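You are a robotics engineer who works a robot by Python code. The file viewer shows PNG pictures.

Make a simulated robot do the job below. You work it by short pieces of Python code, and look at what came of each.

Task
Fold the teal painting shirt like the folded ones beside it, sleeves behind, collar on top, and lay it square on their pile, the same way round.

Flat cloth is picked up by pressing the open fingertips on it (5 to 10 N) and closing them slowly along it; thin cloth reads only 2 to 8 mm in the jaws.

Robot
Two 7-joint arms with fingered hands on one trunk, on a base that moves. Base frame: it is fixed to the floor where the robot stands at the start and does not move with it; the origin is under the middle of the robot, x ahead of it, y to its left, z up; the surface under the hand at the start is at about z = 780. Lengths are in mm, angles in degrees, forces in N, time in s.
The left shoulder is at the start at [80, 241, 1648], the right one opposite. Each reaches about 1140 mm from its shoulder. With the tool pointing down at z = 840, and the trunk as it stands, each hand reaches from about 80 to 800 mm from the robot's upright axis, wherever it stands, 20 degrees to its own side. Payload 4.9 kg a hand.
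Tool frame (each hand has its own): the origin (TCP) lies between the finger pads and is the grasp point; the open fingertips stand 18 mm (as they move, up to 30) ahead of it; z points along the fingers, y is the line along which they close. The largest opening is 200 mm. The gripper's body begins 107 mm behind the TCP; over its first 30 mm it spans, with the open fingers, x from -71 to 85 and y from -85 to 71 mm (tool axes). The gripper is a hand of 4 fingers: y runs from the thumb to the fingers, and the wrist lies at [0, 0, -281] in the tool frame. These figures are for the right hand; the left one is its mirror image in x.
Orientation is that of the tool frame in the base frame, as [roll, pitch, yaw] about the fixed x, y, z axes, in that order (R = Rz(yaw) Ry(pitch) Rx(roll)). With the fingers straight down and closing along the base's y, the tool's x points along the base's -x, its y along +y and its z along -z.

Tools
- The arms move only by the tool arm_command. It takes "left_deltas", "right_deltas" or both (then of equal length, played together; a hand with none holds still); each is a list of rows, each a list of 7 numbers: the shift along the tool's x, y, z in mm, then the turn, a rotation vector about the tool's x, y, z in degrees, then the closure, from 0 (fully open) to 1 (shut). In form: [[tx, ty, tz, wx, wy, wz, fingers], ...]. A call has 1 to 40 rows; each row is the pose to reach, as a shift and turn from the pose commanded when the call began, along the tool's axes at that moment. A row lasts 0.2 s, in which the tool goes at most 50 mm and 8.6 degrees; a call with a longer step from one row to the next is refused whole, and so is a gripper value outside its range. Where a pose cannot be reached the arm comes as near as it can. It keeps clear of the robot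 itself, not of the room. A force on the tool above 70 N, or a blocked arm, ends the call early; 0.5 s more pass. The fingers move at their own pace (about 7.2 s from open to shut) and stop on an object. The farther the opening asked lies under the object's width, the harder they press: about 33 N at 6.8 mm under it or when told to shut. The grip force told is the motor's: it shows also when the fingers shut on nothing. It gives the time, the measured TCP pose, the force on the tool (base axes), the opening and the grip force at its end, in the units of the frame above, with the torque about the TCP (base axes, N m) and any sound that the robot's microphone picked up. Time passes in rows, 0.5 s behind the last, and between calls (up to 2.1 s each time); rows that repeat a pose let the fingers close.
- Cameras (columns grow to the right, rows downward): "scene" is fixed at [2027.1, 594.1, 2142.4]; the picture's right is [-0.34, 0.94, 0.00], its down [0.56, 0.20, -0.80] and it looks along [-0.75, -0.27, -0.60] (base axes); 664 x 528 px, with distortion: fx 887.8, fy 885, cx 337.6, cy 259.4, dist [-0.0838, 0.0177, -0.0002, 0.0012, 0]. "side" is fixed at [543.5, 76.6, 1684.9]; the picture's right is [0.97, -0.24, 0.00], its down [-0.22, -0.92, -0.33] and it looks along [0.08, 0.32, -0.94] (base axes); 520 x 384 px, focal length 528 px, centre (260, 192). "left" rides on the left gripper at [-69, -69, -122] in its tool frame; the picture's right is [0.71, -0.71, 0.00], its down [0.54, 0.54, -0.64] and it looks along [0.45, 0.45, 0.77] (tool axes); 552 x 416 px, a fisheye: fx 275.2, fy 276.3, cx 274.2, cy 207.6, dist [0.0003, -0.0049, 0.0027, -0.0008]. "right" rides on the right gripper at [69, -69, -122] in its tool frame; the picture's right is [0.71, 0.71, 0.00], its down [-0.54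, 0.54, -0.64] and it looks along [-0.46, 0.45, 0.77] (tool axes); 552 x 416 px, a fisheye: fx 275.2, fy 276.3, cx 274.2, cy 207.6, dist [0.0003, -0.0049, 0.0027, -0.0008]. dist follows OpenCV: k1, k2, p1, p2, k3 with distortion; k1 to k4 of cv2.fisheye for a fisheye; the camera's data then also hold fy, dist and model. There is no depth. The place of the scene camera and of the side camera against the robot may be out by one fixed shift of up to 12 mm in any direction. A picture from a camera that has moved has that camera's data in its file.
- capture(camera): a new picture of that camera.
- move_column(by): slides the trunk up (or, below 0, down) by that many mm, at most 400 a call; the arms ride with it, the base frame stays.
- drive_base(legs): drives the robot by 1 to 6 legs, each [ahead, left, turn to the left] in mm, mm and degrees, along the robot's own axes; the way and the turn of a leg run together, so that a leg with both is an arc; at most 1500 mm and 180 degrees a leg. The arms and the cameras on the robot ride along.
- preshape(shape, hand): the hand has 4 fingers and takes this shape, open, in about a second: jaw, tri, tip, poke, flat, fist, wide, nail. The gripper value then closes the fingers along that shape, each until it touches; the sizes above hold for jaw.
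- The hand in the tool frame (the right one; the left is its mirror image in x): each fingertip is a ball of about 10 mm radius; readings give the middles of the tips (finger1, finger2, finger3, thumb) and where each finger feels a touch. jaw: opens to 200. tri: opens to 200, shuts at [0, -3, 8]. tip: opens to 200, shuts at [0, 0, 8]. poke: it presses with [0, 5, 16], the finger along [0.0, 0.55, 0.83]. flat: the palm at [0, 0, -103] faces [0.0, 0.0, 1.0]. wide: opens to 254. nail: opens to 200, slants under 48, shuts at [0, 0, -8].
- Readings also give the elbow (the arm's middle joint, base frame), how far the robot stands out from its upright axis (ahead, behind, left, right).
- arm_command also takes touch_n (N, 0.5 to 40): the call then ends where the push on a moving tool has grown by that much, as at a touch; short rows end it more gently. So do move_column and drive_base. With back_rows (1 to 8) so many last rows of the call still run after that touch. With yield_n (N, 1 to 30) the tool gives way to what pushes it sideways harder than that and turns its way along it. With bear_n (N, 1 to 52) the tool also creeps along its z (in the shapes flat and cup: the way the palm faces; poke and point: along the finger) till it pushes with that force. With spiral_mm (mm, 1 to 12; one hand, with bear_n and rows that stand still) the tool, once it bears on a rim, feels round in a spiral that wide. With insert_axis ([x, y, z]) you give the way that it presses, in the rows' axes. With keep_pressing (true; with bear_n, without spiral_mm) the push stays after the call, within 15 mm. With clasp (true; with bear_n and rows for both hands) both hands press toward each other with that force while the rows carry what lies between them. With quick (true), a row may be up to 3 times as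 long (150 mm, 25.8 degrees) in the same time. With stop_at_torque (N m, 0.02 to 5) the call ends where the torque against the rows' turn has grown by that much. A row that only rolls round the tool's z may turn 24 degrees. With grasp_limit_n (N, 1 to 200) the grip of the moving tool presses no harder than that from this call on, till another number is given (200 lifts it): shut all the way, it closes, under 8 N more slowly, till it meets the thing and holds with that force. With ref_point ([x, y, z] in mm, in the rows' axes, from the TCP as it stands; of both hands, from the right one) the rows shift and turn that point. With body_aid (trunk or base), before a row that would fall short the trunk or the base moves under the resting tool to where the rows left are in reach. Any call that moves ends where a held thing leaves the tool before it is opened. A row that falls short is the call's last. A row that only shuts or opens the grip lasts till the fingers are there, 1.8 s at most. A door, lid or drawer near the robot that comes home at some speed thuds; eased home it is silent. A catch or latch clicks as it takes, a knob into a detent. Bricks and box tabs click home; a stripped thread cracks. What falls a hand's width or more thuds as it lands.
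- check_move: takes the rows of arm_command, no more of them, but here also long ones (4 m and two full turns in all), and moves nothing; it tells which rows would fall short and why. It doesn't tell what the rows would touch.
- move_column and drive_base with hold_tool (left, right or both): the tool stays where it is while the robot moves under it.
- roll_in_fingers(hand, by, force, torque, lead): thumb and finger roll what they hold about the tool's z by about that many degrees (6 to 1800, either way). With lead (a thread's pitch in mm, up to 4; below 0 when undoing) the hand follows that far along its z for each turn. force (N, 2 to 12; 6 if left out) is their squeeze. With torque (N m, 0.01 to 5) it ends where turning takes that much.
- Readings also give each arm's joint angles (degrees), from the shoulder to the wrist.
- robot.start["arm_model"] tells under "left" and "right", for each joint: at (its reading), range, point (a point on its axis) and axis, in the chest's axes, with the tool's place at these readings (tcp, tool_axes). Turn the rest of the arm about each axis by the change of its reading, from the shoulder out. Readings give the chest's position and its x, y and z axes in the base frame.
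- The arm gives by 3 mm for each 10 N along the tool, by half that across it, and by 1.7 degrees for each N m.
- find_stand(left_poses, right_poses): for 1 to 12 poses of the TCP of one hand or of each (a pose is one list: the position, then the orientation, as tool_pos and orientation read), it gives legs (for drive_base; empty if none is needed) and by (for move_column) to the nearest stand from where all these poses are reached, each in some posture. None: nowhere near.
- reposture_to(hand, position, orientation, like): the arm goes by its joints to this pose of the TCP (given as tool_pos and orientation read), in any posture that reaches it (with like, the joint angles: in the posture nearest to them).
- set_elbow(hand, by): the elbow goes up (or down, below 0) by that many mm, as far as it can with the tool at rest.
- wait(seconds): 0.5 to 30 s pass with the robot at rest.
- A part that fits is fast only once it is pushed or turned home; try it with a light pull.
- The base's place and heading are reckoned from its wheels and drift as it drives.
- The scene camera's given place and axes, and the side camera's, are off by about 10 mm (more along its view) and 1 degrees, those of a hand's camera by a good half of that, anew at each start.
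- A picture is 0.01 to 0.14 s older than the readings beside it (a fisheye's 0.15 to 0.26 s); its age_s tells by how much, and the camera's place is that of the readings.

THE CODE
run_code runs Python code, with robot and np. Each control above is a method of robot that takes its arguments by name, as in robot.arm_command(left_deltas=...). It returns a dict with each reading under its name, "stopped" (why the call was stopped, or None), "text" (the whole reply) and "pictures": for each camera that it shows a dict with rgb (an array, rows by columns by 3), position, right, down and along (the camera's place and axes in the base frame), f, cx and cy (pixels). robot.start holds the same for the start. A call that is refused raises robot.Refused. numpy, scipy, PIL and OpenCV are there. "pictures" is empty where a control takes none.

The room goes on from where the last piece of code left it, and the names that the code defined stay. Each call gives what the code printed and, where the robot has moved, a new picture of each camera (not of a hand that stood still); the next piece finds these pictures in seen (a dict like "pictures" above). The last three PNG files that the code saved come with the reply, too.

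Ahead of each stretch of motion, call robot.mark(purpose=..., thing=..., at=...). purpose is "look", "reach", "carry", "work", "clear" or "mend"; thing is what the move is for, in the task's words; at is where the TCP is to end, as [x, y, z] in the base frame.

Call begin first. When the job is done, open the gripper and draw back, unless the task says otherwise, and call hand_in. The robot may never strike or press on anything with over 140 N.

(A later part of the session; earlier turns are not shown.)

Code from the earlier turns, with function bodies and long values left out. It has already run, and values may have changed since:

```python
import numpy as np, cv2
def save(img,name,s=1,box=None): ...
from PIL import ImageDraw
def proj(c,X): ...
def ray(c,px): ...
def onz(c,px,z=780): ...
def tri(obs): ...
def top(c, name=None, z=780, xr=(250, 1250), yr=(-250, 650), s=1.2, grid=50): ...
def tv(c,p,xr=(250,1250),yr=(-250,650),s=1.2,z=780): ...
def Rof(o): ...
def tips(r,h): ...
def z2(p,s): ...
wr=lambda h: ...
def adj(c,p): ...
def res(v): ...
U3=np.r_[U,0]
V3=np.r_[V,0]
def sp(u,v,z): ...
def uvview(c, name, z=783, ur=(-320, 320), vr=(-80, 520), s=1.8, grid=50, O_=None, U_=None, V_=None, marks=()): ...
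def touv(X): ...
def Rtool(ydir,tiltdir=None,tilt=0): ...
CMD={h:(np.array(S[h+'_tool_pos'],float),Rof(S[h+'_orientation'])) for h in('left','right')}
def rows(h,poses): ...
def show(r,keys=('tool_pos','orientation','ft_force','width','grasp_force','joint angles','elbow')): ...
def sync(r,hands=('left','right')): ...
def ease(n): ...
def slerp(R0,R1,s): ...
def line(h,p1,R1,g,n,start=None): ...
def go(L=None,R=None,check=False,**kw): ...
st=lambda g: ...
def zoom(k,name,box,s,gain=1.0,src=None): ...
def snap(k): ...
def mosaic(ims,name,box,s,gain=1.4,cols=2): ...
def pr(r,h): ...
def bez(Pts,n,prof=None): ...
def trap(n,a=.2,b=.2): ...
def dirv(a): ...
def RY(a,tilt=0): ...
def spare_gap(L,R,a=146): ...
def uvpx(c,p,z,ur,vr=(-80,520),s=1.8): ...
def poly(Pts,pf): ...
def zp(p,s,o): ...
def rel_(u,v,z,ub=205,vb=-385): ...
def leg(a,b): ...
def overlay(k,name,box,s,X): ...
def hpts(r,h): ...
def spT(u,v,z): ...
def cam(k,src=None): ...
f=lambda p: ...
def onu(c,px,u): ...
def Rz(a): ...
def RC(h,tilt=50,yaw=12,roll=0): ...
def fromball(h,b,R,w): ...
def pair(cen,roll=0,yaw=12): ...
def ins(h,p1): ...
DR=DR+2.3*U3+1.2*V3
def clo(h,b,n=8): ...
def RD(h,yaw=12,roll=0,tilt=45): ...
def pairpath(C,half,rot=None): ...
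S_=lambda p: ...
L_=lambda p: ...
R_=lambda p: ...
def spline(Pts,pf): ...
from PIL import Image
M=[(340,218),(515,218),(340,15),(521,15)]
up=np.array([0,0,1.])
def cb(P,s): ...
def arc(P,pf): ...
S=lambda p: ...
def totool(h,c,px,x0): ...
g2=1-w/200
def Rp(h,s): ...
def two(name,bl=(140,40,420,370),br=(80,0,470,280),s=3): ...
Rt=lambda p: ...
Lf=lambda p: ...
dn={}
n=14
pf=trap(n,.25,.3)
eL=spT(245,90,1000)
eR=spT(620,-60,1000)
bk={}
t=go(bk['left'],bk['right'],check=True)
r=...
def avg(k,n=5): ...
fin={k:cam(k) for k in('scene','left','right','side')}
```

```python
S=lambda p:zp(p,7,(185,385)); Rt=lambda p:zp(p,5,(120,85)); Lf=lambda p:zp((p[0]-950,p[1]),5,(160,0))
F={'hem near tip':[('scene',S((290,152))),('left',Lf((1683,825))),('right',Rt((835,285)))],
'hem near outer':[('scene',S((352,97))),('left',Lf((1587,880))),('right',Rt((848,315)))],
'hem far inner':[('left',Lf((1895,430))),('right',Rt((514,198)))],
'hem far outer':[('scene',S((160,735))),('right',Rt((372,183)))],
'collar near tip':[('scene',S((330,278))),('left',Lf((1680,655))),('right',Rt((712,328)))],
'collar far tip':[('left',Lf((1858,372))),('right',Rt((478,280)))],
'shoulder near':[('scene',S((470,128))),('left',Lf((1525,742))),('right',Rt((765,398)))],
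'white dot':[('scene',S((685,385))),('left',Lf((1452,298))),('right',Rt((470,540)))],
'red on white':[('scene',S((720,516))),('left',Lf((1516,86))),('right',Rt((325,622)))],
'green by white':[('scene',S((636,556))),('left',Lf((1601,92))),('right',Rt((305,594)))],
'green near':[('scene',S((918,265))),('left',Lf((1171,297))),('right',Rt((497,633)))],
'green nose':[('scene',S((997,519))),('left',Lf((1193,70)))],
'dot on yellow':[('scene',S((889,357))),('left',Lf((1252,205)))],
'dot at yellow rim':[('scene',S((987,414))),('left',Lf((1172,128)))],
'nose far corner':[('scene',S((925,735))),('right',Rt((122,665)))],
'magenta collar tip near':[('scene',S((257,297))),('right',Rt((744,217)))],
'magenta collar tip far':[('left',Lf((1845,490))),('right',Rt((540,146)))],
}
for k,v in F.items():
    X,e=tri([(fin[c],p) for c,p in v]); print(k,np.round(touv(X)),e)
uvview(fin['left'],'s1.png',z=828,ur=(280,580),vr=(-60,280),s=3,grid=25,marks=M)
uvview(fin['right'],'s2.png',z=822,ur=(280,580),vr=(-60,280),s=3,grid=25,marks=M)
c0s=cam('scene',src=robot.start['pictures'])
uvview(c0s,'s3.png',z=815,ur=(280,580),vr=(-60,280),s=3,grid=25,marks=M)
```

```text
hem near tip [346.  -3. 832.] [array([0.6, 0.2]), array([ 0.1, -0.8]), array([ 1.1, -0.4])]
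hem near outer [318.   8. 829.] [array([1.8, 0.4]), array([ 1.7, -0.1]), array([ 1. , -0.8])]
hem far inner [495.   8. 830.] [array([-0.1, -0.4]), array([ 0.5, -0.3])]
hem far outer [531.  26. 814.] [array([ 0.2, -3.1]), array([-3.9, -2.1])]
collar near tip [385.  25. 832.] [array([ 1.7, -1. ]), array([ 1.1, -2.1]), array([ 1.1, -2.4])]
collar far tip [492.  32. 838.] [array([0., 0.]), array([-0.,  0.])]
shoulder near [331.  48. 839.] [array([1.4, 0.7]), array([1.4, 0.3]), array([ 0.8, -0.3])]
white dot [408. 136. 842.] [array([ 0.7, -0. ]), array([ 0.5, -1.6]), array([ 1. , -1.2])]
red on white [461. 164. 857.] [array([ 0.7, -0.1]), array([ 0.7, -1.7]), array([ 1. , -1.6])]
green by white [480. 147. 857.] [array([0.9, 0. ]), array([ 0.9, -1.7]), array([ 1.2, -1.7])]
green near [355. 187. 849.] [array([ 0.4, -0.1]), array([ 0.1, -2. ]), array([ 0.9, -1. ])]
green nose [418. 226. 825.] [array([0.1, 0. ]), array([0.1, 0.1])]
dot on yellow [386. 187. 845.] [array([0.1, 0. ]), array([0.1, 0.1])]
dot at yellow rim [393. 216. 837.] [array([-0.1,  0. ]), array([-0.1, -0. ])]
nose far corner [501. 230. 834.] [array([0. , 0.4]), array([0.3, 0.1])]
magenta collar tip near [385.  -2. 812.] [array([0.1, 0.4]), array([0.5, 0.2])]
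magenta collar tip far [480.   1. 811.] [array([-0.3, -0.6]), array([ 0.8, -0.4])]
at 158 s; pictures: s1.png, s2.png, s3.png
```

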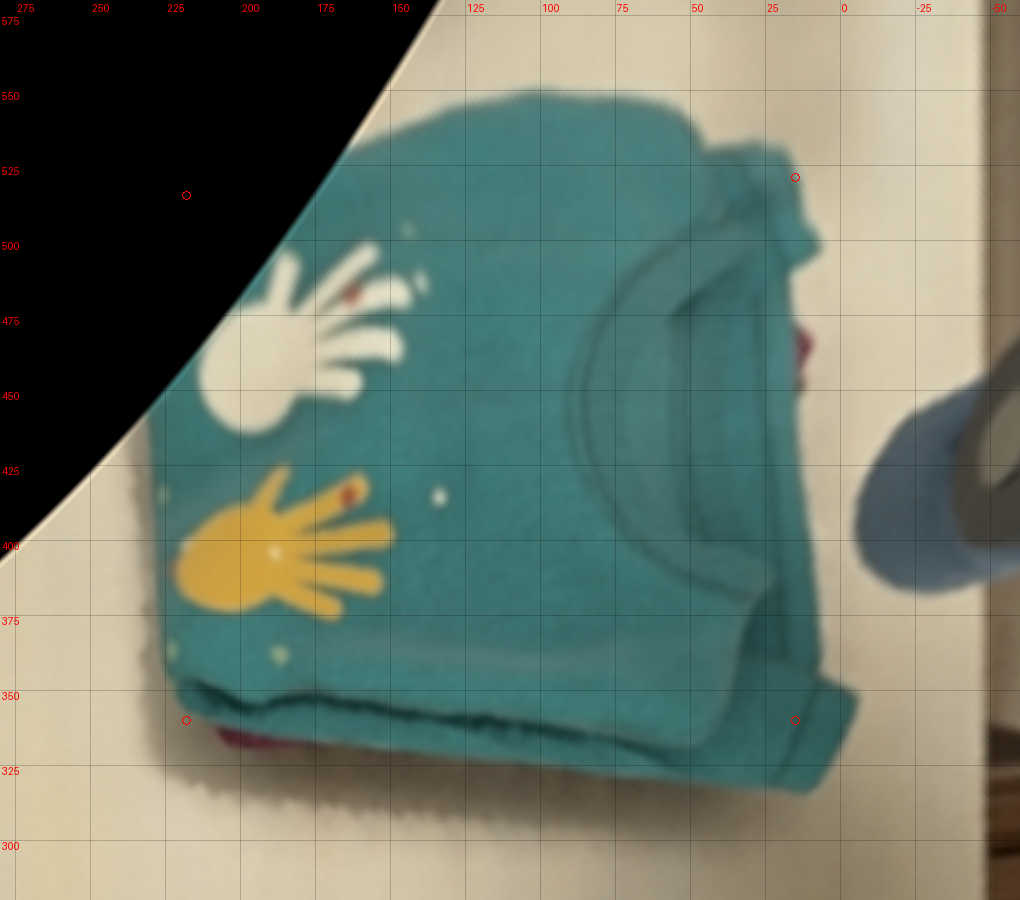

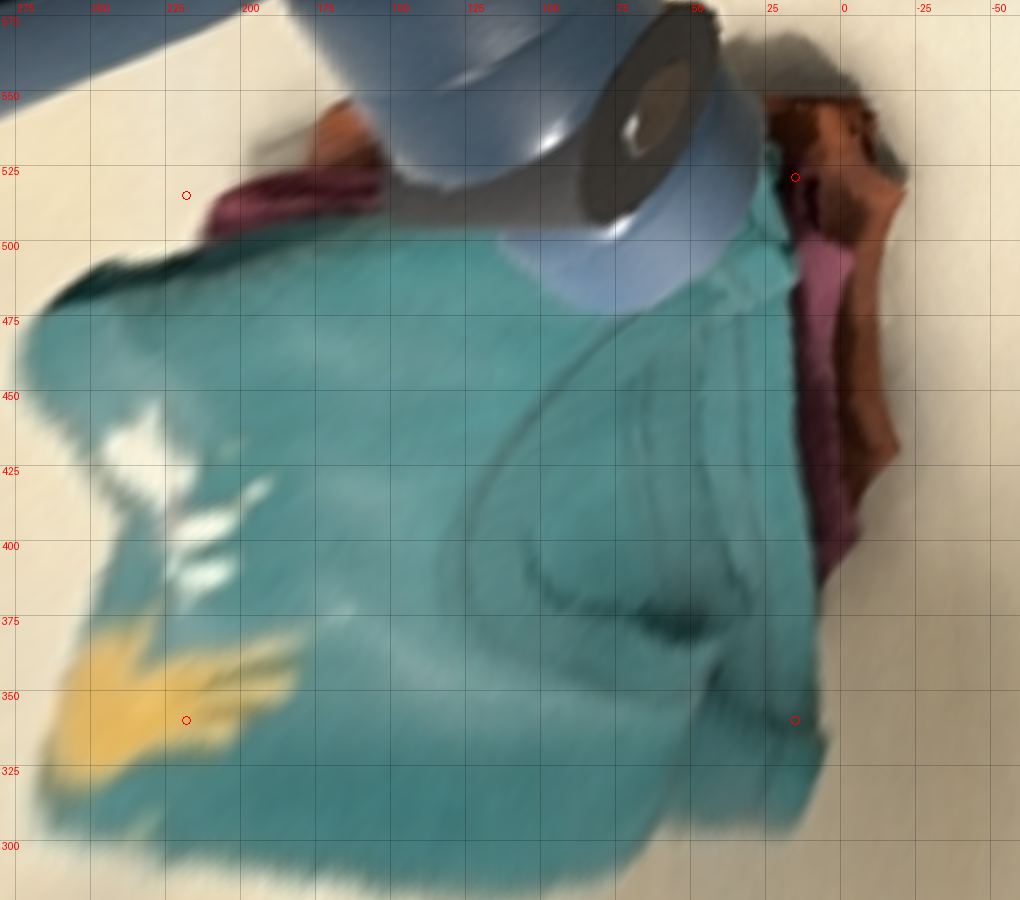

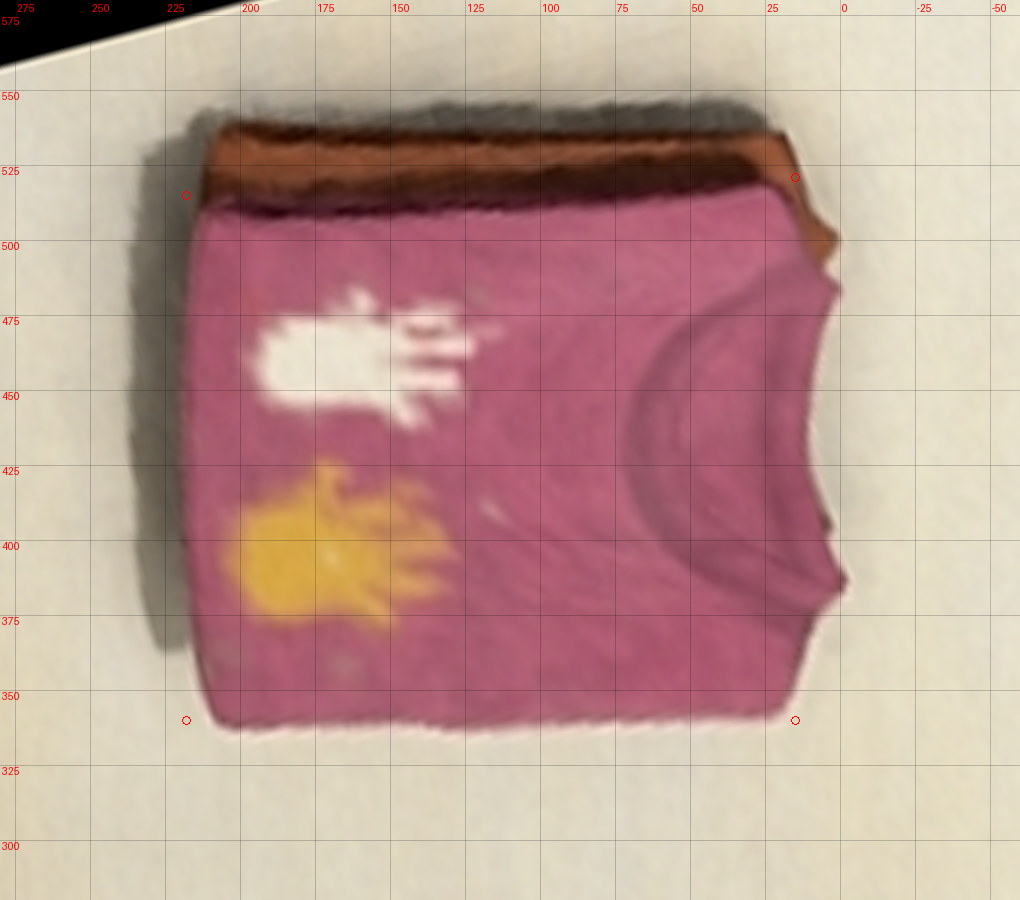

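```python
print(r['right_fingertips'],r['left_fingertips'])
Rk=RD('right',yaw=-3,roll=-8,tilt=0); print(np.round(Rk,2))
wk=148; gk=1-wk/200
def midtips(u,v,z,R_): return spT(u,v,z)-R_@np.array([0,0,8.])
p0,R0=CMD['right']
e=midtips(430,24.5,856,Rk)
n=13; pf=trap(n,.25,.3)
P=arc([p0,p0+(e-p0)*np.array([.5,.5,0.05]),e+up*75,e],pf)
ap=[(P[i],slerp(R0,Rk,min(1,s*1.1)),gk) for i,s in enumerate(pf)]
for p,R_,_ in ap:
    print(np.round(touv(p+DR)),*[np.round(touv(p+DR+R_@np.array(q))) for q in((0,-84,8),(0,84,8),(-146,0,-13))])
dn=[(e+Rk[:,2]*d,Rk,gk) for d in np.linspace(4,36,9)]
t=go(None,ap+dn,check=True)
print(np.round([touv(x+DR) for x in tips(r,'left')]))
```

```text
[[146.4, 0.4, -12.7], [-0.2, 53.1, 7.4], [-146.4, 0.7, -12.9], [0.0, -55.2, 9.3]] [[-146.3, 0.1, -13.0], [-0.4, 54.4, 7.4], [146.0, -0.3, -12.2], [-0.2, -55.2, 8.1]]
[[ 0.1 -1.  -0. ]
 [-1.  -0.1  0.1]
 [-0.1 -0.  -1. ]]
[ 616.  -58. 1000.] [676. -58. 940.] [ 546.  -58. 1047.] [ 624.   88. 1010.]
[604. -53. 998.] [666. -52. 941.] [ 532.  -53. 1043.] [ 612.   93. 1010.]
[584. -44. 995.] [650. -43. 942.] [ 510.  -45. 1035.] [ 591.  101. 1010.]
[559. -33. 989.] [628. -31. 942.] [ 481.  -35. 1022.] [ 564.  112. 1006.]
[534. -22. 980.] [607. -19. 939.] [ 454.  -24. 1007.] [ 538.  123. 1001.]
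[510. -12. 969.] [586.  -8. 934.] [428. -14. 990.] [512. 133. 993.]
[487.  -1. 956.] [566.   3. 927.] [403.  -5. 969.] [487. 143. 982.]
[466.   8. 939.] [547.  13. 916.] [382.   4. 945.] [464. 151. 967.]
[448.  16. 918.] [531.  21. 902.] [363.  12. 918.] [443. 159. 949.]
[436.  21. 896.] [520.  26. 887.] [352.  17. 889.] [429. 163. 929.]
[431.  23. 878.] [515.  28. 871.] [347.  20. 870.] [424. 165. 912.]
[430.  23. 868.] [514.  29. 860.] [346.  20. 859.] [422. 166. 901.]
[430.  23. 864.] [514.  29. 857.] [346.  20. 855.] [422. 166. 897.]
every row is in reach
right fingertips at the last pose, as now bent (base frame): [[1041.0, -133.0, 820.0], [969.0, 6.0, 819.0], [1005.0, 153.0, 861.0], [1078.0, 20.0, 820.0]]
[[ 237.  236. 1008.]
 [ 209.   90.  958.]
 [ 238.  -56. 1009.]
 [ 293.   90. 1029.]]
at 158 s; pictures: scene, side
```

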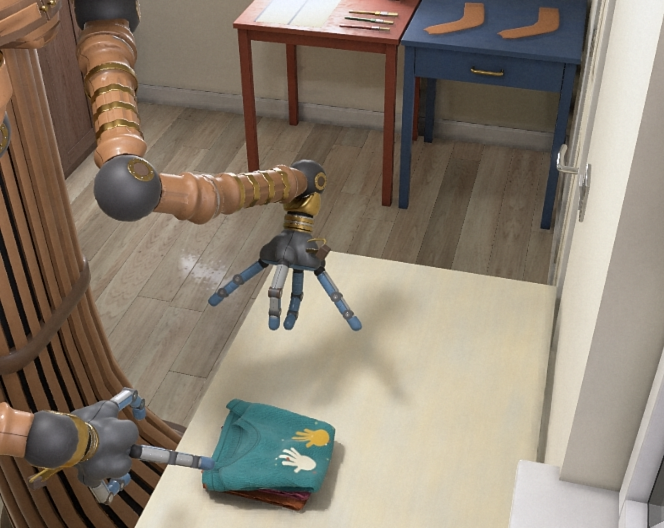

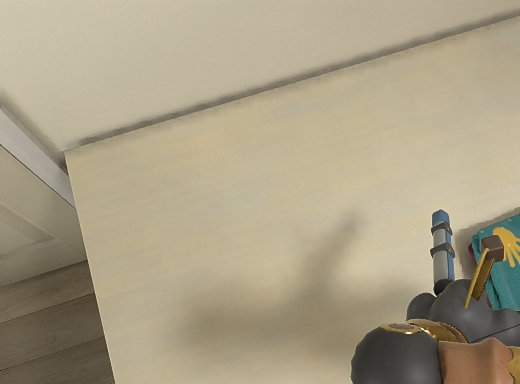

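```python
robot.mark(purpose='reach',thing='teal painting shirt',at=[float(x) for x in e])
r=go(None,ap); show(r)
print(r['right_fingertips']); print(np.round([touv(x+DR) for x in tips(r,'right')]))
for k in('left','right','scene'): snap(k)
def markpts(k,pts,name,box,s):
    c=cam(k); I=Image.fromarray(np.asarray(seen[k]['rgb'])).crop(box); I=I.resize((int(I.width*s),int(I.height*s)),Image.LANCZOS); D=ImageDraw.Draw(I)
    for q in pts:
        x,y=(np.array(proj(c,sp(*q)))+.5-np.array(box[:2]))*s; D.ellipse([x-5,y-5,x+5,y+5],outline=(255,0,0),width=2)
    I.save(name)
T=[touv(x+DR) for x in tips(r,'right')]
pts=[(T[1][0],T[1][1],828),(T[3][0],T[3][1],826)]
markpts('left',pts,'s1.png',(160,0,400,200),5); markpts('right',pts,'s2.png',(60,0,500,416),2.5)
```

```text
t 161.4 stopped None
left tool_pos: [835.4, 58.9, 998.6] | orientation: [-139.6, -0.3, -85.5] | ft_force: [1.8, 1.8, -1.9] | width: 90.9 | grasp_force: 0.1 | joint angles: [-67.5, 74.4, 123.1, 119.8, -40.6, -107.7, 26.6] | elbow: [993.0, -137.0, 1368.0]
right tool_pos: [1023.3, 6.5, 862.7] | orientation: [-179.5, 8.0, -82.7] | ft_force: [-0.5, 0.0, 0.3] | width: 146.7 | grasp_force: 0.1 | joint angles: [63.0, 60.8, -134.5, 124.8, 31.2, -76.1, -9.9] | elbow: [1416.0, -94.0, 1266.0]
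[[146.4, 0.4, -12.7], [0.3, 83.8, 8.4], [-146.4, 0.7, -12.9], [-0.6, -84.2, 8.1]]
[[ 436. -123.  855.]
 [ 345.   20.  854.]
 [ 421.  166.  896.]
 [ 513.   29.  855.]]
at 161 s; pictures: scene, right, side, s1.png, s2.png
```

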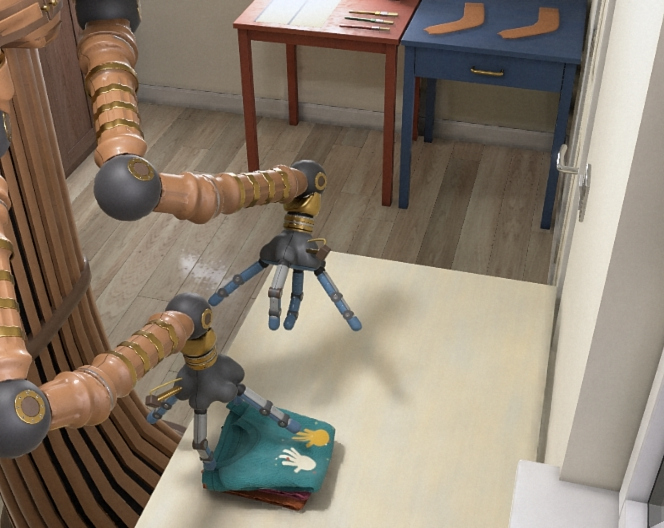

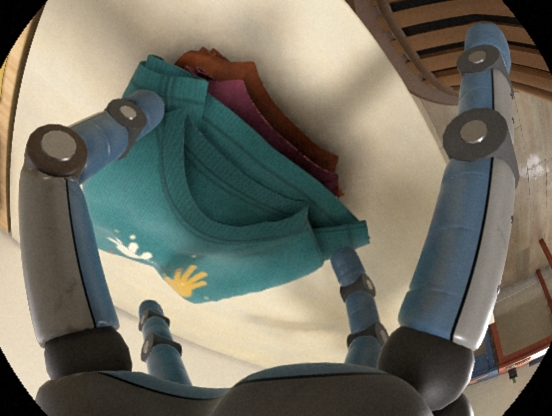

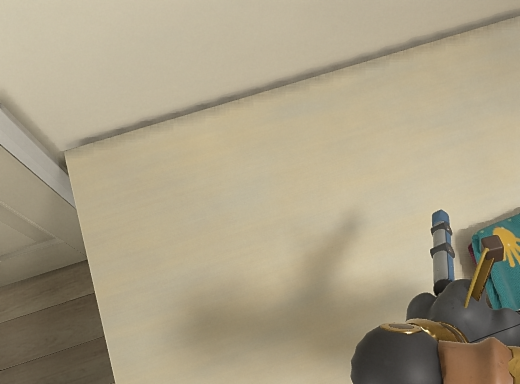

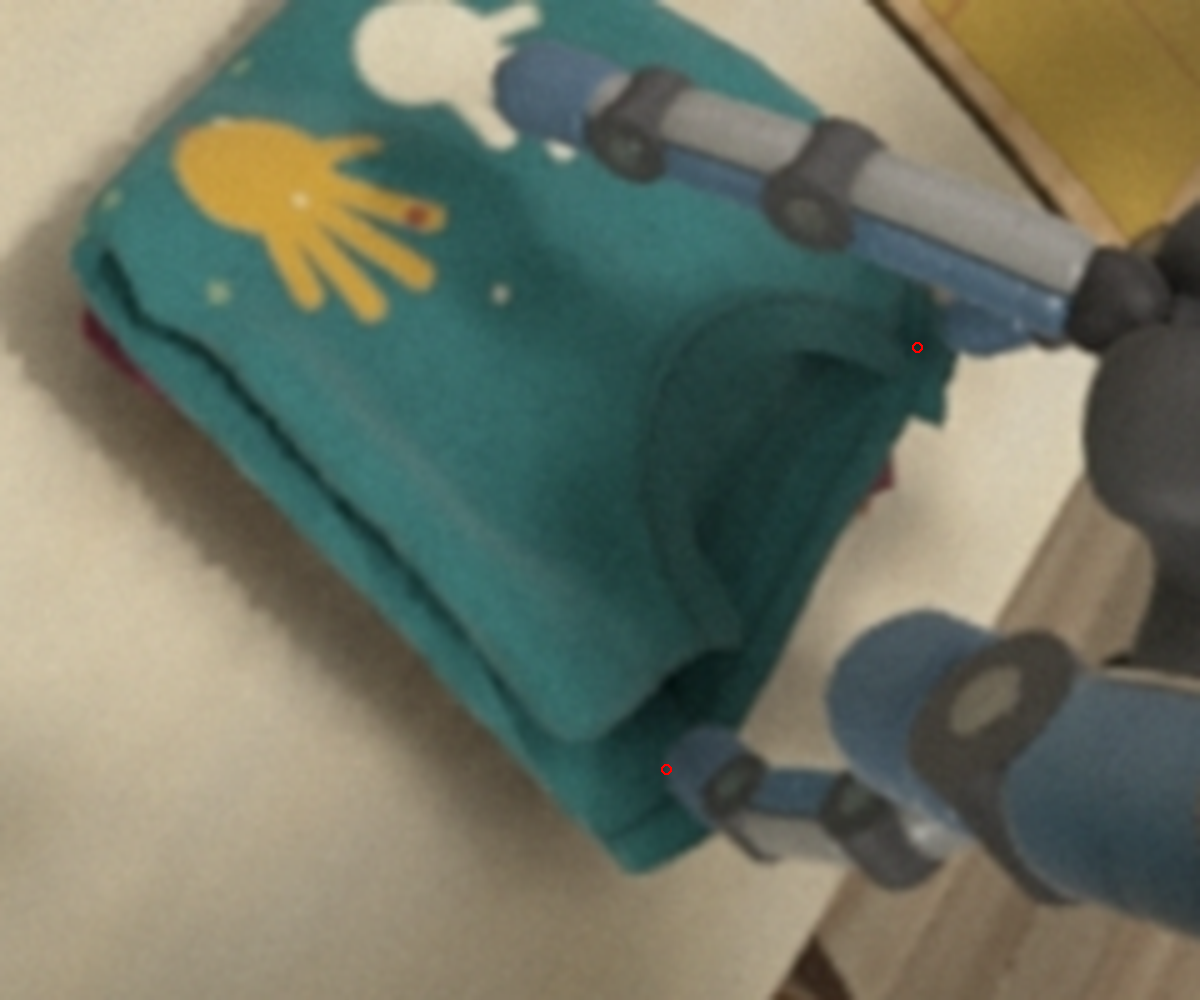

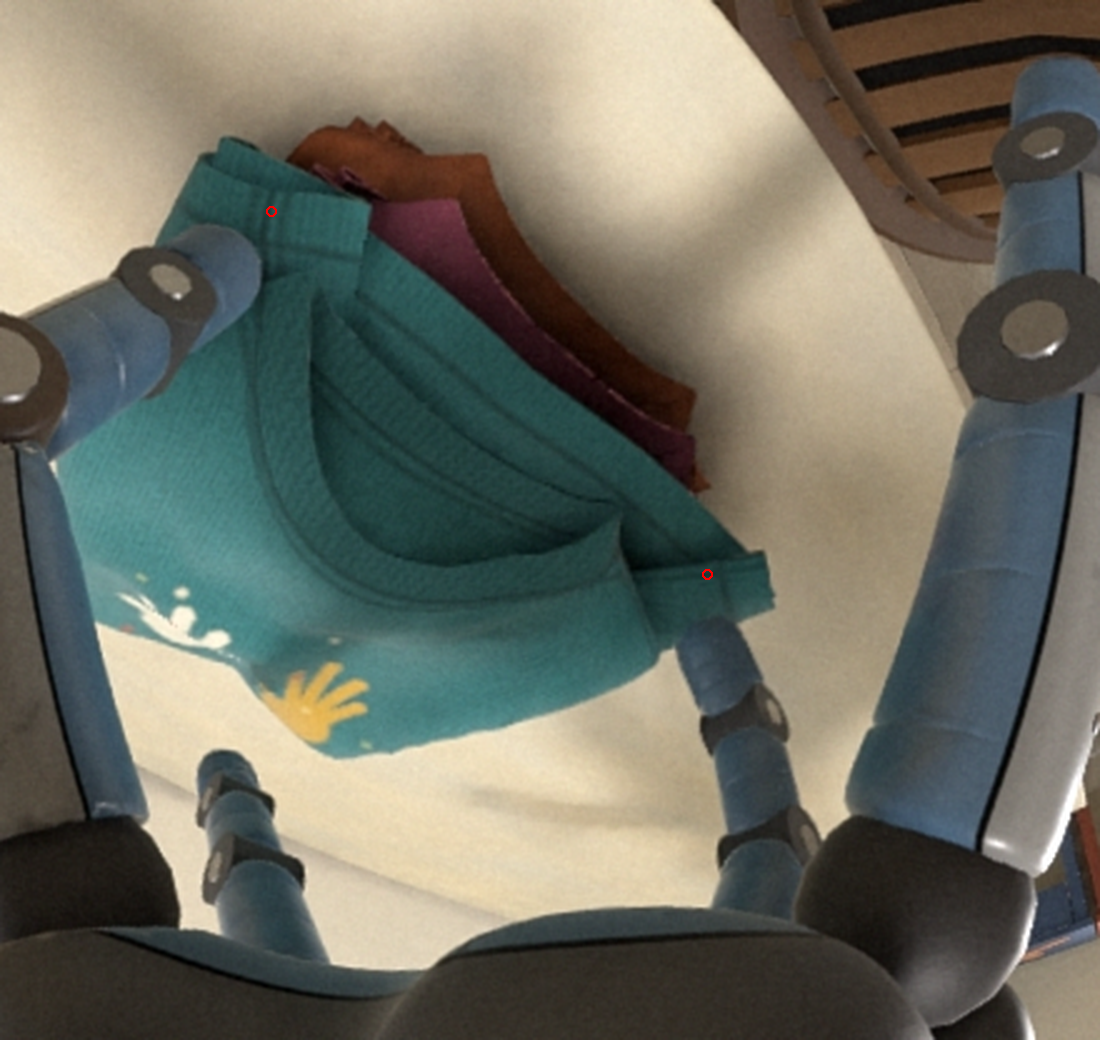

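```python
p0,R0=CMD['right']
dn=[(p0-up*d+V3*1*min(1,d/15),R0,gk) for d in (5,10,15,19,22,25,28,30,32,34,36)]
robot.mark(purpose='work',thing='teal painting shirt',at=[float(x) for x in dn[-1][0]])
r=go(None,dn,touch_n=5); pr(r,'right'); print(r['right_wrist_torque'],r['right_orientation'])
print(np.round([touv(x+DR) for x in tips(r,'right')],1))
for k in('left','right','scene'): snap(k)
markpts('left',[],'s1.png',(160,0,400,200),5); markpts('right',[],'s2.png',(60,0,500,416),2.5)
```

```text
STOPPED stopped in row 6 (right hand): the force on the tool changed by as much as was asked; the commanded pose now lies on the row's line, as far along as the tool got
163.1 stopped in row 6 (right hand): the force on the tool changed by as much as was asked; the commanded pose now lies on the row's line, as far along as the tool got tool_pos=[1022.8, 7.8, 844.5] ft_force=[0.5, -0.5, 2.9] width=146.8 grasp_force=0.0 fingertips=[[146.4, 0.4, -12.7], [-0.1, 83.8, 8.5], [-146.4, 0.7, -12.9], [-0.6, -84.2, 8.1]] touch=None
[-0.03, 0.04, -0.1] [-179.8, 8.1, -82.7]
[[ 435.5 -121.8  836.4]
 [ 344.7   21.8  835.8]
 [ 420.4  167.6  877.9]
 [ 512.5   30.7  836.9]]
at 163 s; pictures: scene, right, side, s1.png, s2.png
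```

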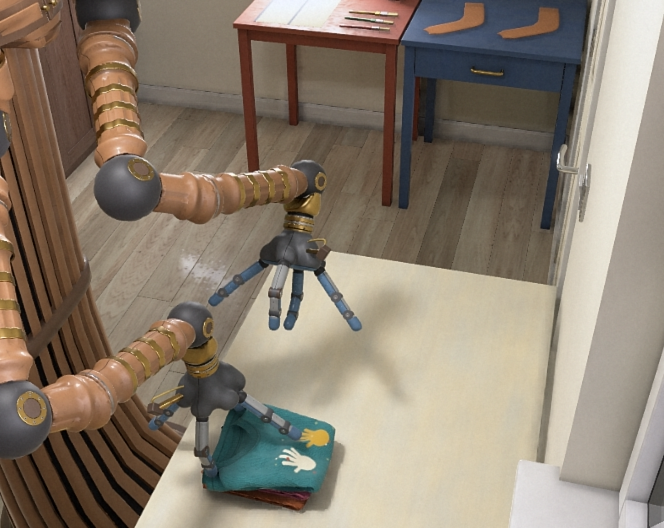

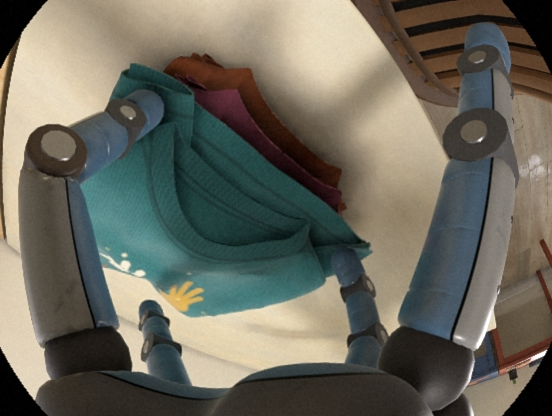

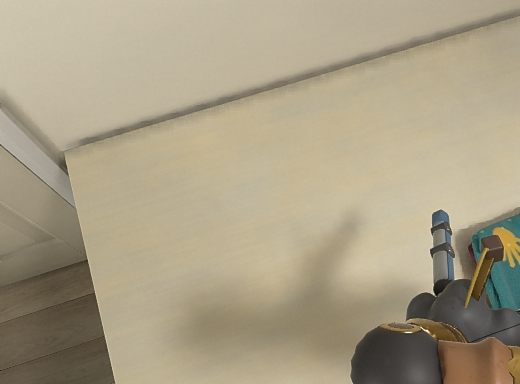

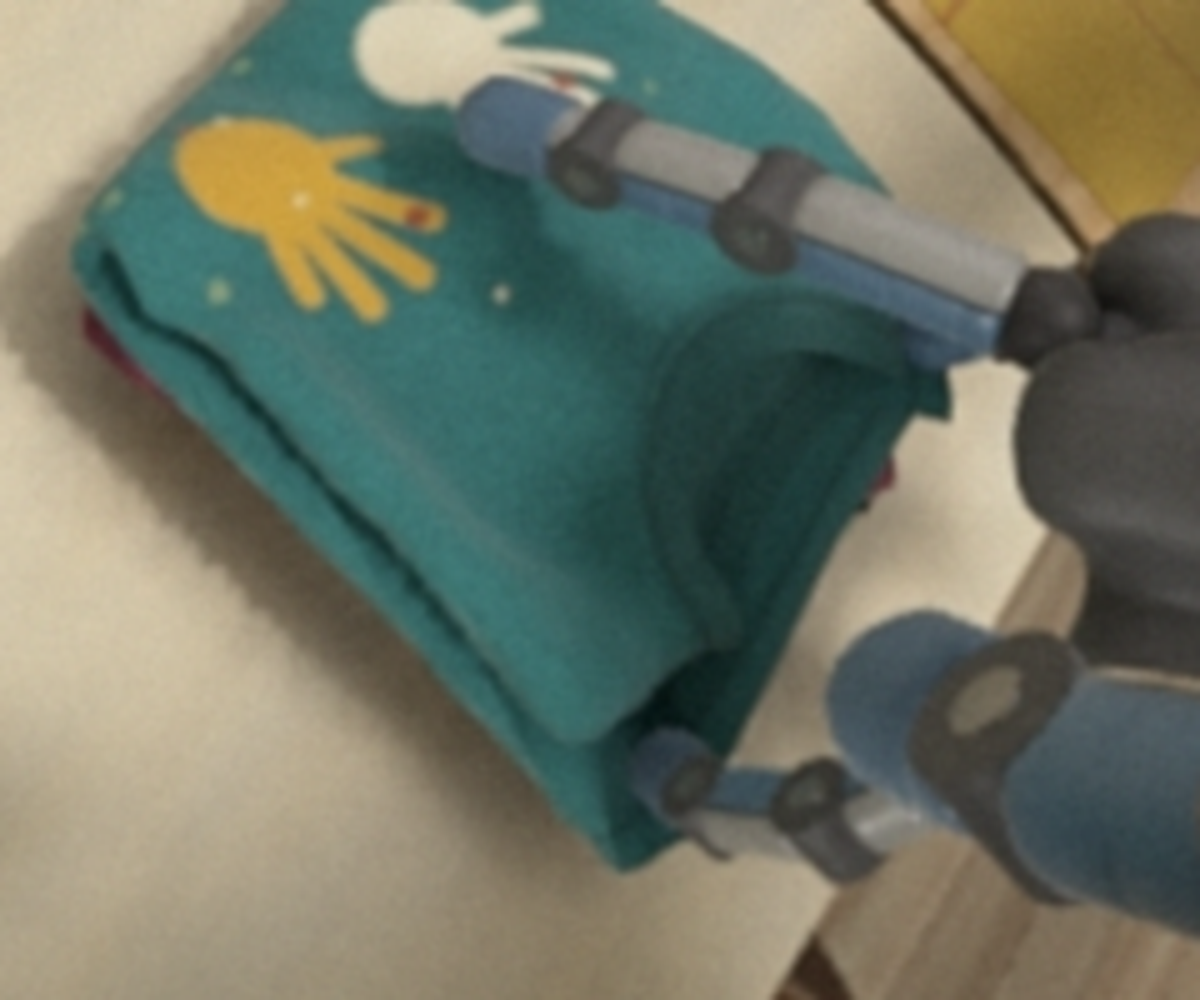

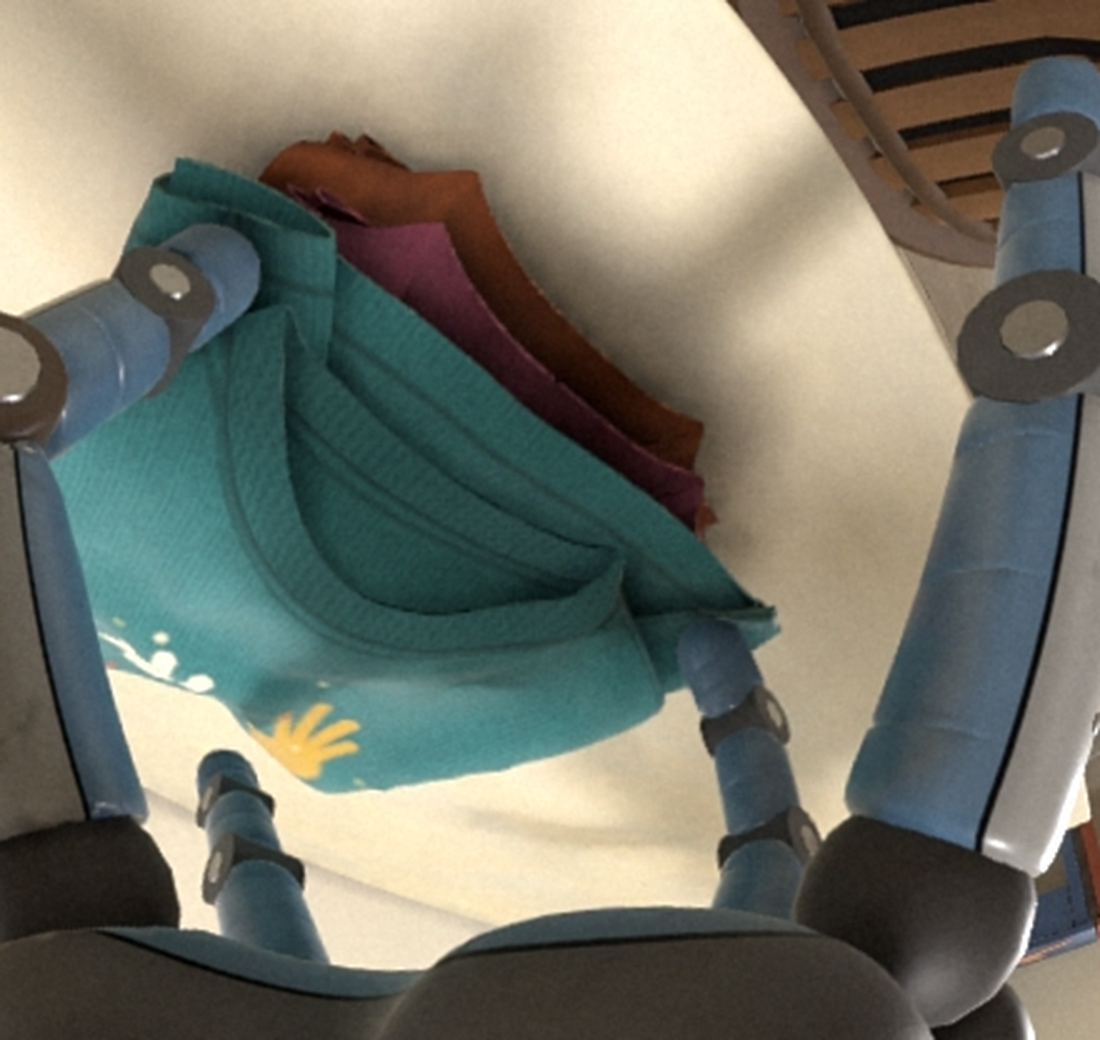

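```python
sync(r,('right',)); p0,R0=CMD['right']
st1=[(p0+U3*3.5*s-V3*2*s,R0,1-(wk-22*s)/200) for s in np.linspace(.2,1,5)]
robot.mark(purpose='work',thing='teal painting shirt',at=[float(x) for x in st1[-1][0]])
r=go(None,st1); pr(r,'right'); print(r['right_wrist_torque'],r['right_orientation'])
print(np.round([touv(x+DR) for x in tips(r,'right')],1))
for k in('left','right','scene'): snap(k)
markpts('left',[],'s1.png',(160,0,400,200),5); markpts('right',[],'s2.png',(60,0,500,416),2.5)
```

```text
166.6 None tool_pos=[1026.6, 5.9, 844.3] ft_force=[0.5, -0.1, 2.2] width=75.1 grasp_force=5.5 fingertips=[[134.1, 0.3, -4.1], [-0.1, 33.6, 1.8], [-130.9, 0.0, -0.6], [-0.3, -40.0, 4.0]] touch=None
[0.04, -0.03, -0.09] [-179.6, 8.1, -82.7]
[[ 438.5 -110.6  829.5]
 [ 398.5   21.2  842.3]
 [ 425.5  151.9  863.3]
 [ 472.    25.4  840.7]]
at 167 s; pictures: scene, right, side, s1.png, s2.png
```

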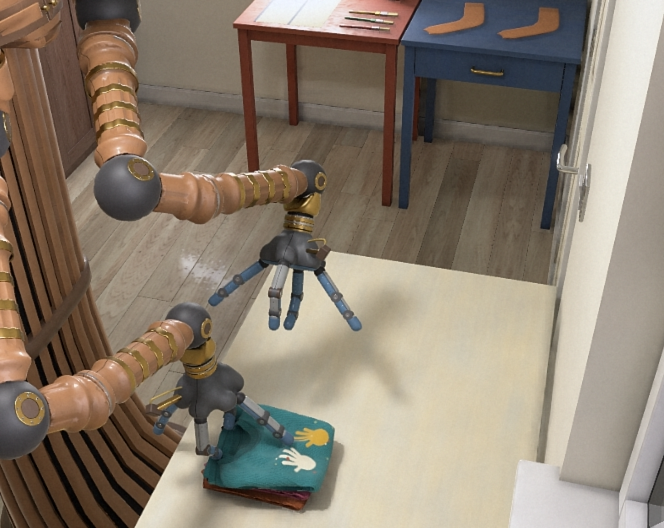

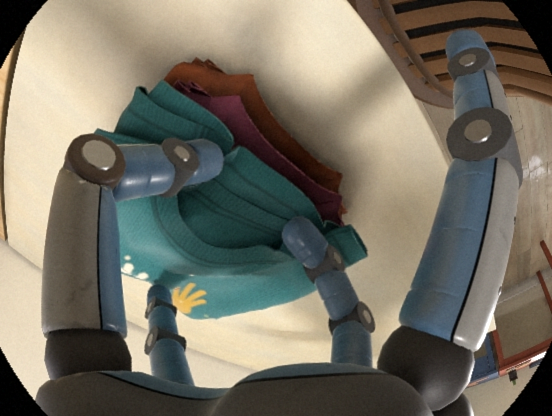

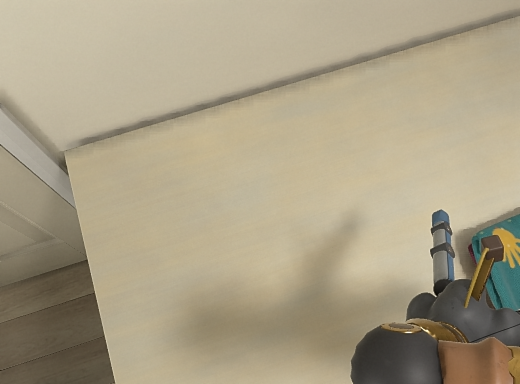

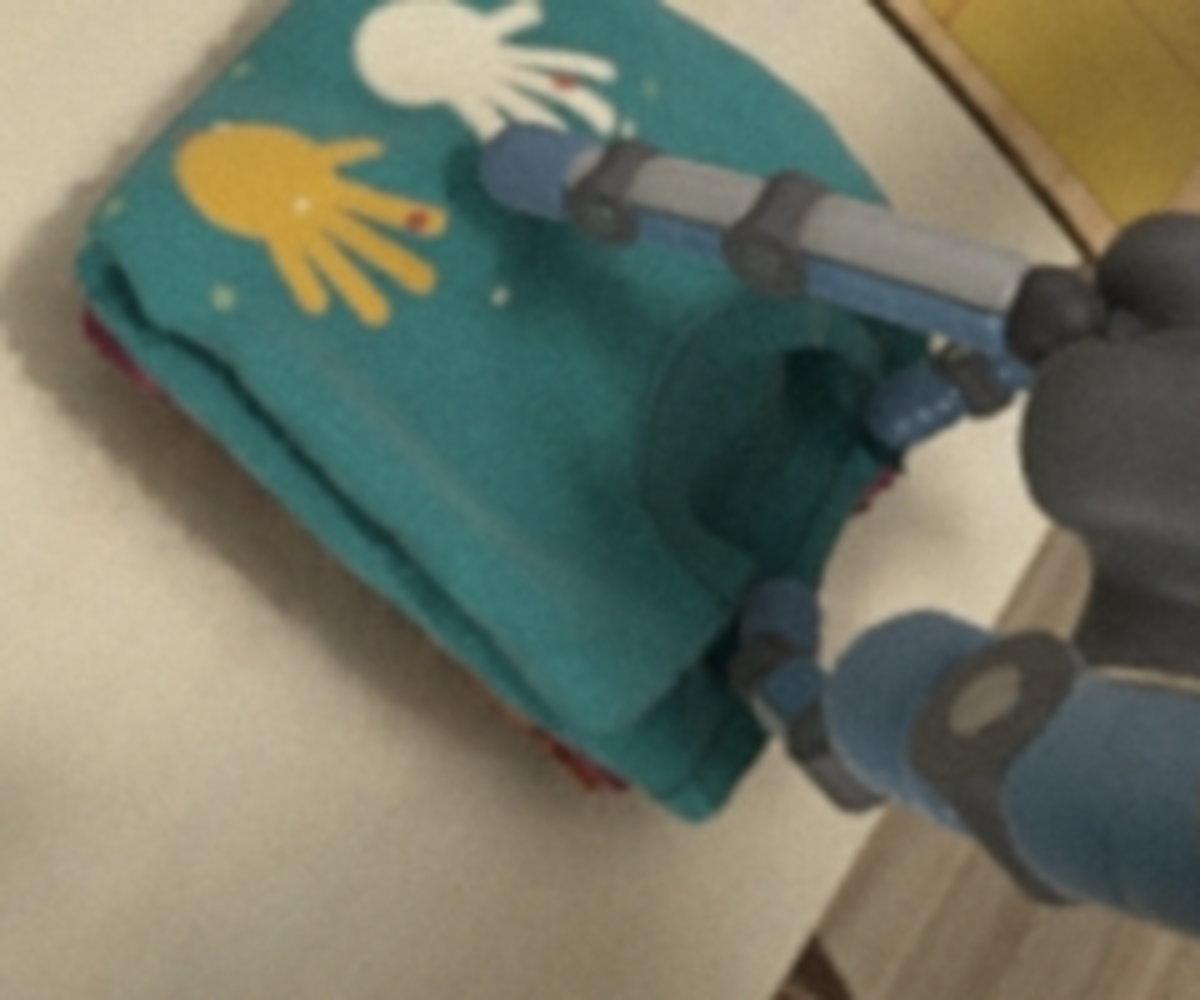

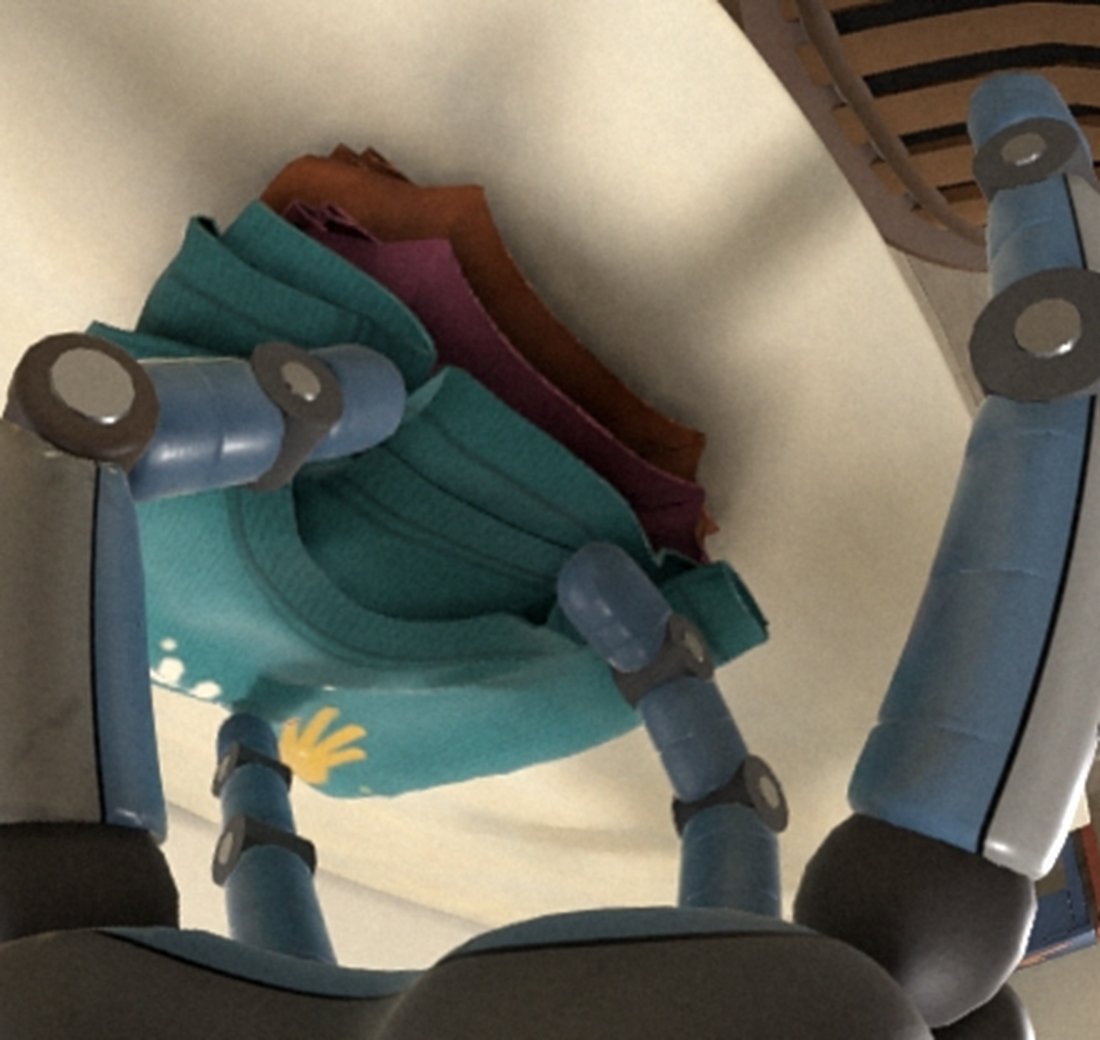

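```python
print(r['text'][:2200])
for k in('left','right','scene'): avg(k,3)
markpts('left',[],'s1.png',(160,0,400,200),5); markpts('right',[],'s2.png',(80,40,420,340),3.5)
uvview(cam('right'),'s3.png',z=824,ur=(290,570),vr=(-40,160),s=4,grid=25,marks=M)
```

```text
t: 166.6
left_tool_pos: [835.6, 59.0, 998.6]
left_orientation: [-139.6, -0.3, -85.5]
left_ft_force: [1.9, 1.8, -1.8]
left_wrist_torque: [-0.1, 0.16, -0.31]
left_width: 90.9
left_grasp_force: 0.0
left_shape: tip
left_fingertips: [[-146.3, 0.1, -13.0], [-0.4, 54.4, 7.4], [146.0, -0.3, -12.2], [-0.2, -55.2, 8.1]]
left_joint angles: [-67.5, 74.4, 123.1, 119.8, -40.6, -107.7, 26.6]
left_elbow: [993.0, -137.0, 1368.0]
right_tool_pos: [1026.6, 5.9, 844.3]
right_orientation: [-179.6, 8.1, -82.7]
right_ft_force: [0.5, -0.1, 2.2]
right_wrist_torque: [0.04, -0.03, -0.09]
right_width: 75.1
right_grasp_force: 5.5
right_shape: tip
right_fingertips: [[134.1, 0.3, -4.1], [-0.1, 33.6, 1.8], [-130.9, 0.0, -0.6], [-0.3, -40.0, 4.0]]
right_joint angles: [63.2, 60.1, -136.0, 122.6, 30.1, -74.1, -10.1]
right_elbow: [1413.9, -98.0, 1261.0]
right joints allow a turn about the tool's z of: [220.0, -190.0]
trunk travel left (down, up): [-528.0, 312.0]
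robot x, y, heading: [881.5, -423.0, 95.3]
stands out: [640.0, 300.0, 340.0, 640.0]
chest position: [884.5, -417.7, 1509.7]
chest axes: [[-0.0937, 0.9956, -0.0033], [-0.9956, -0.0937, 0.0022], [0.0018, 0.0035, 1.0]]
at 167 s; pictures: s1.png, s2.png, s3.png
```

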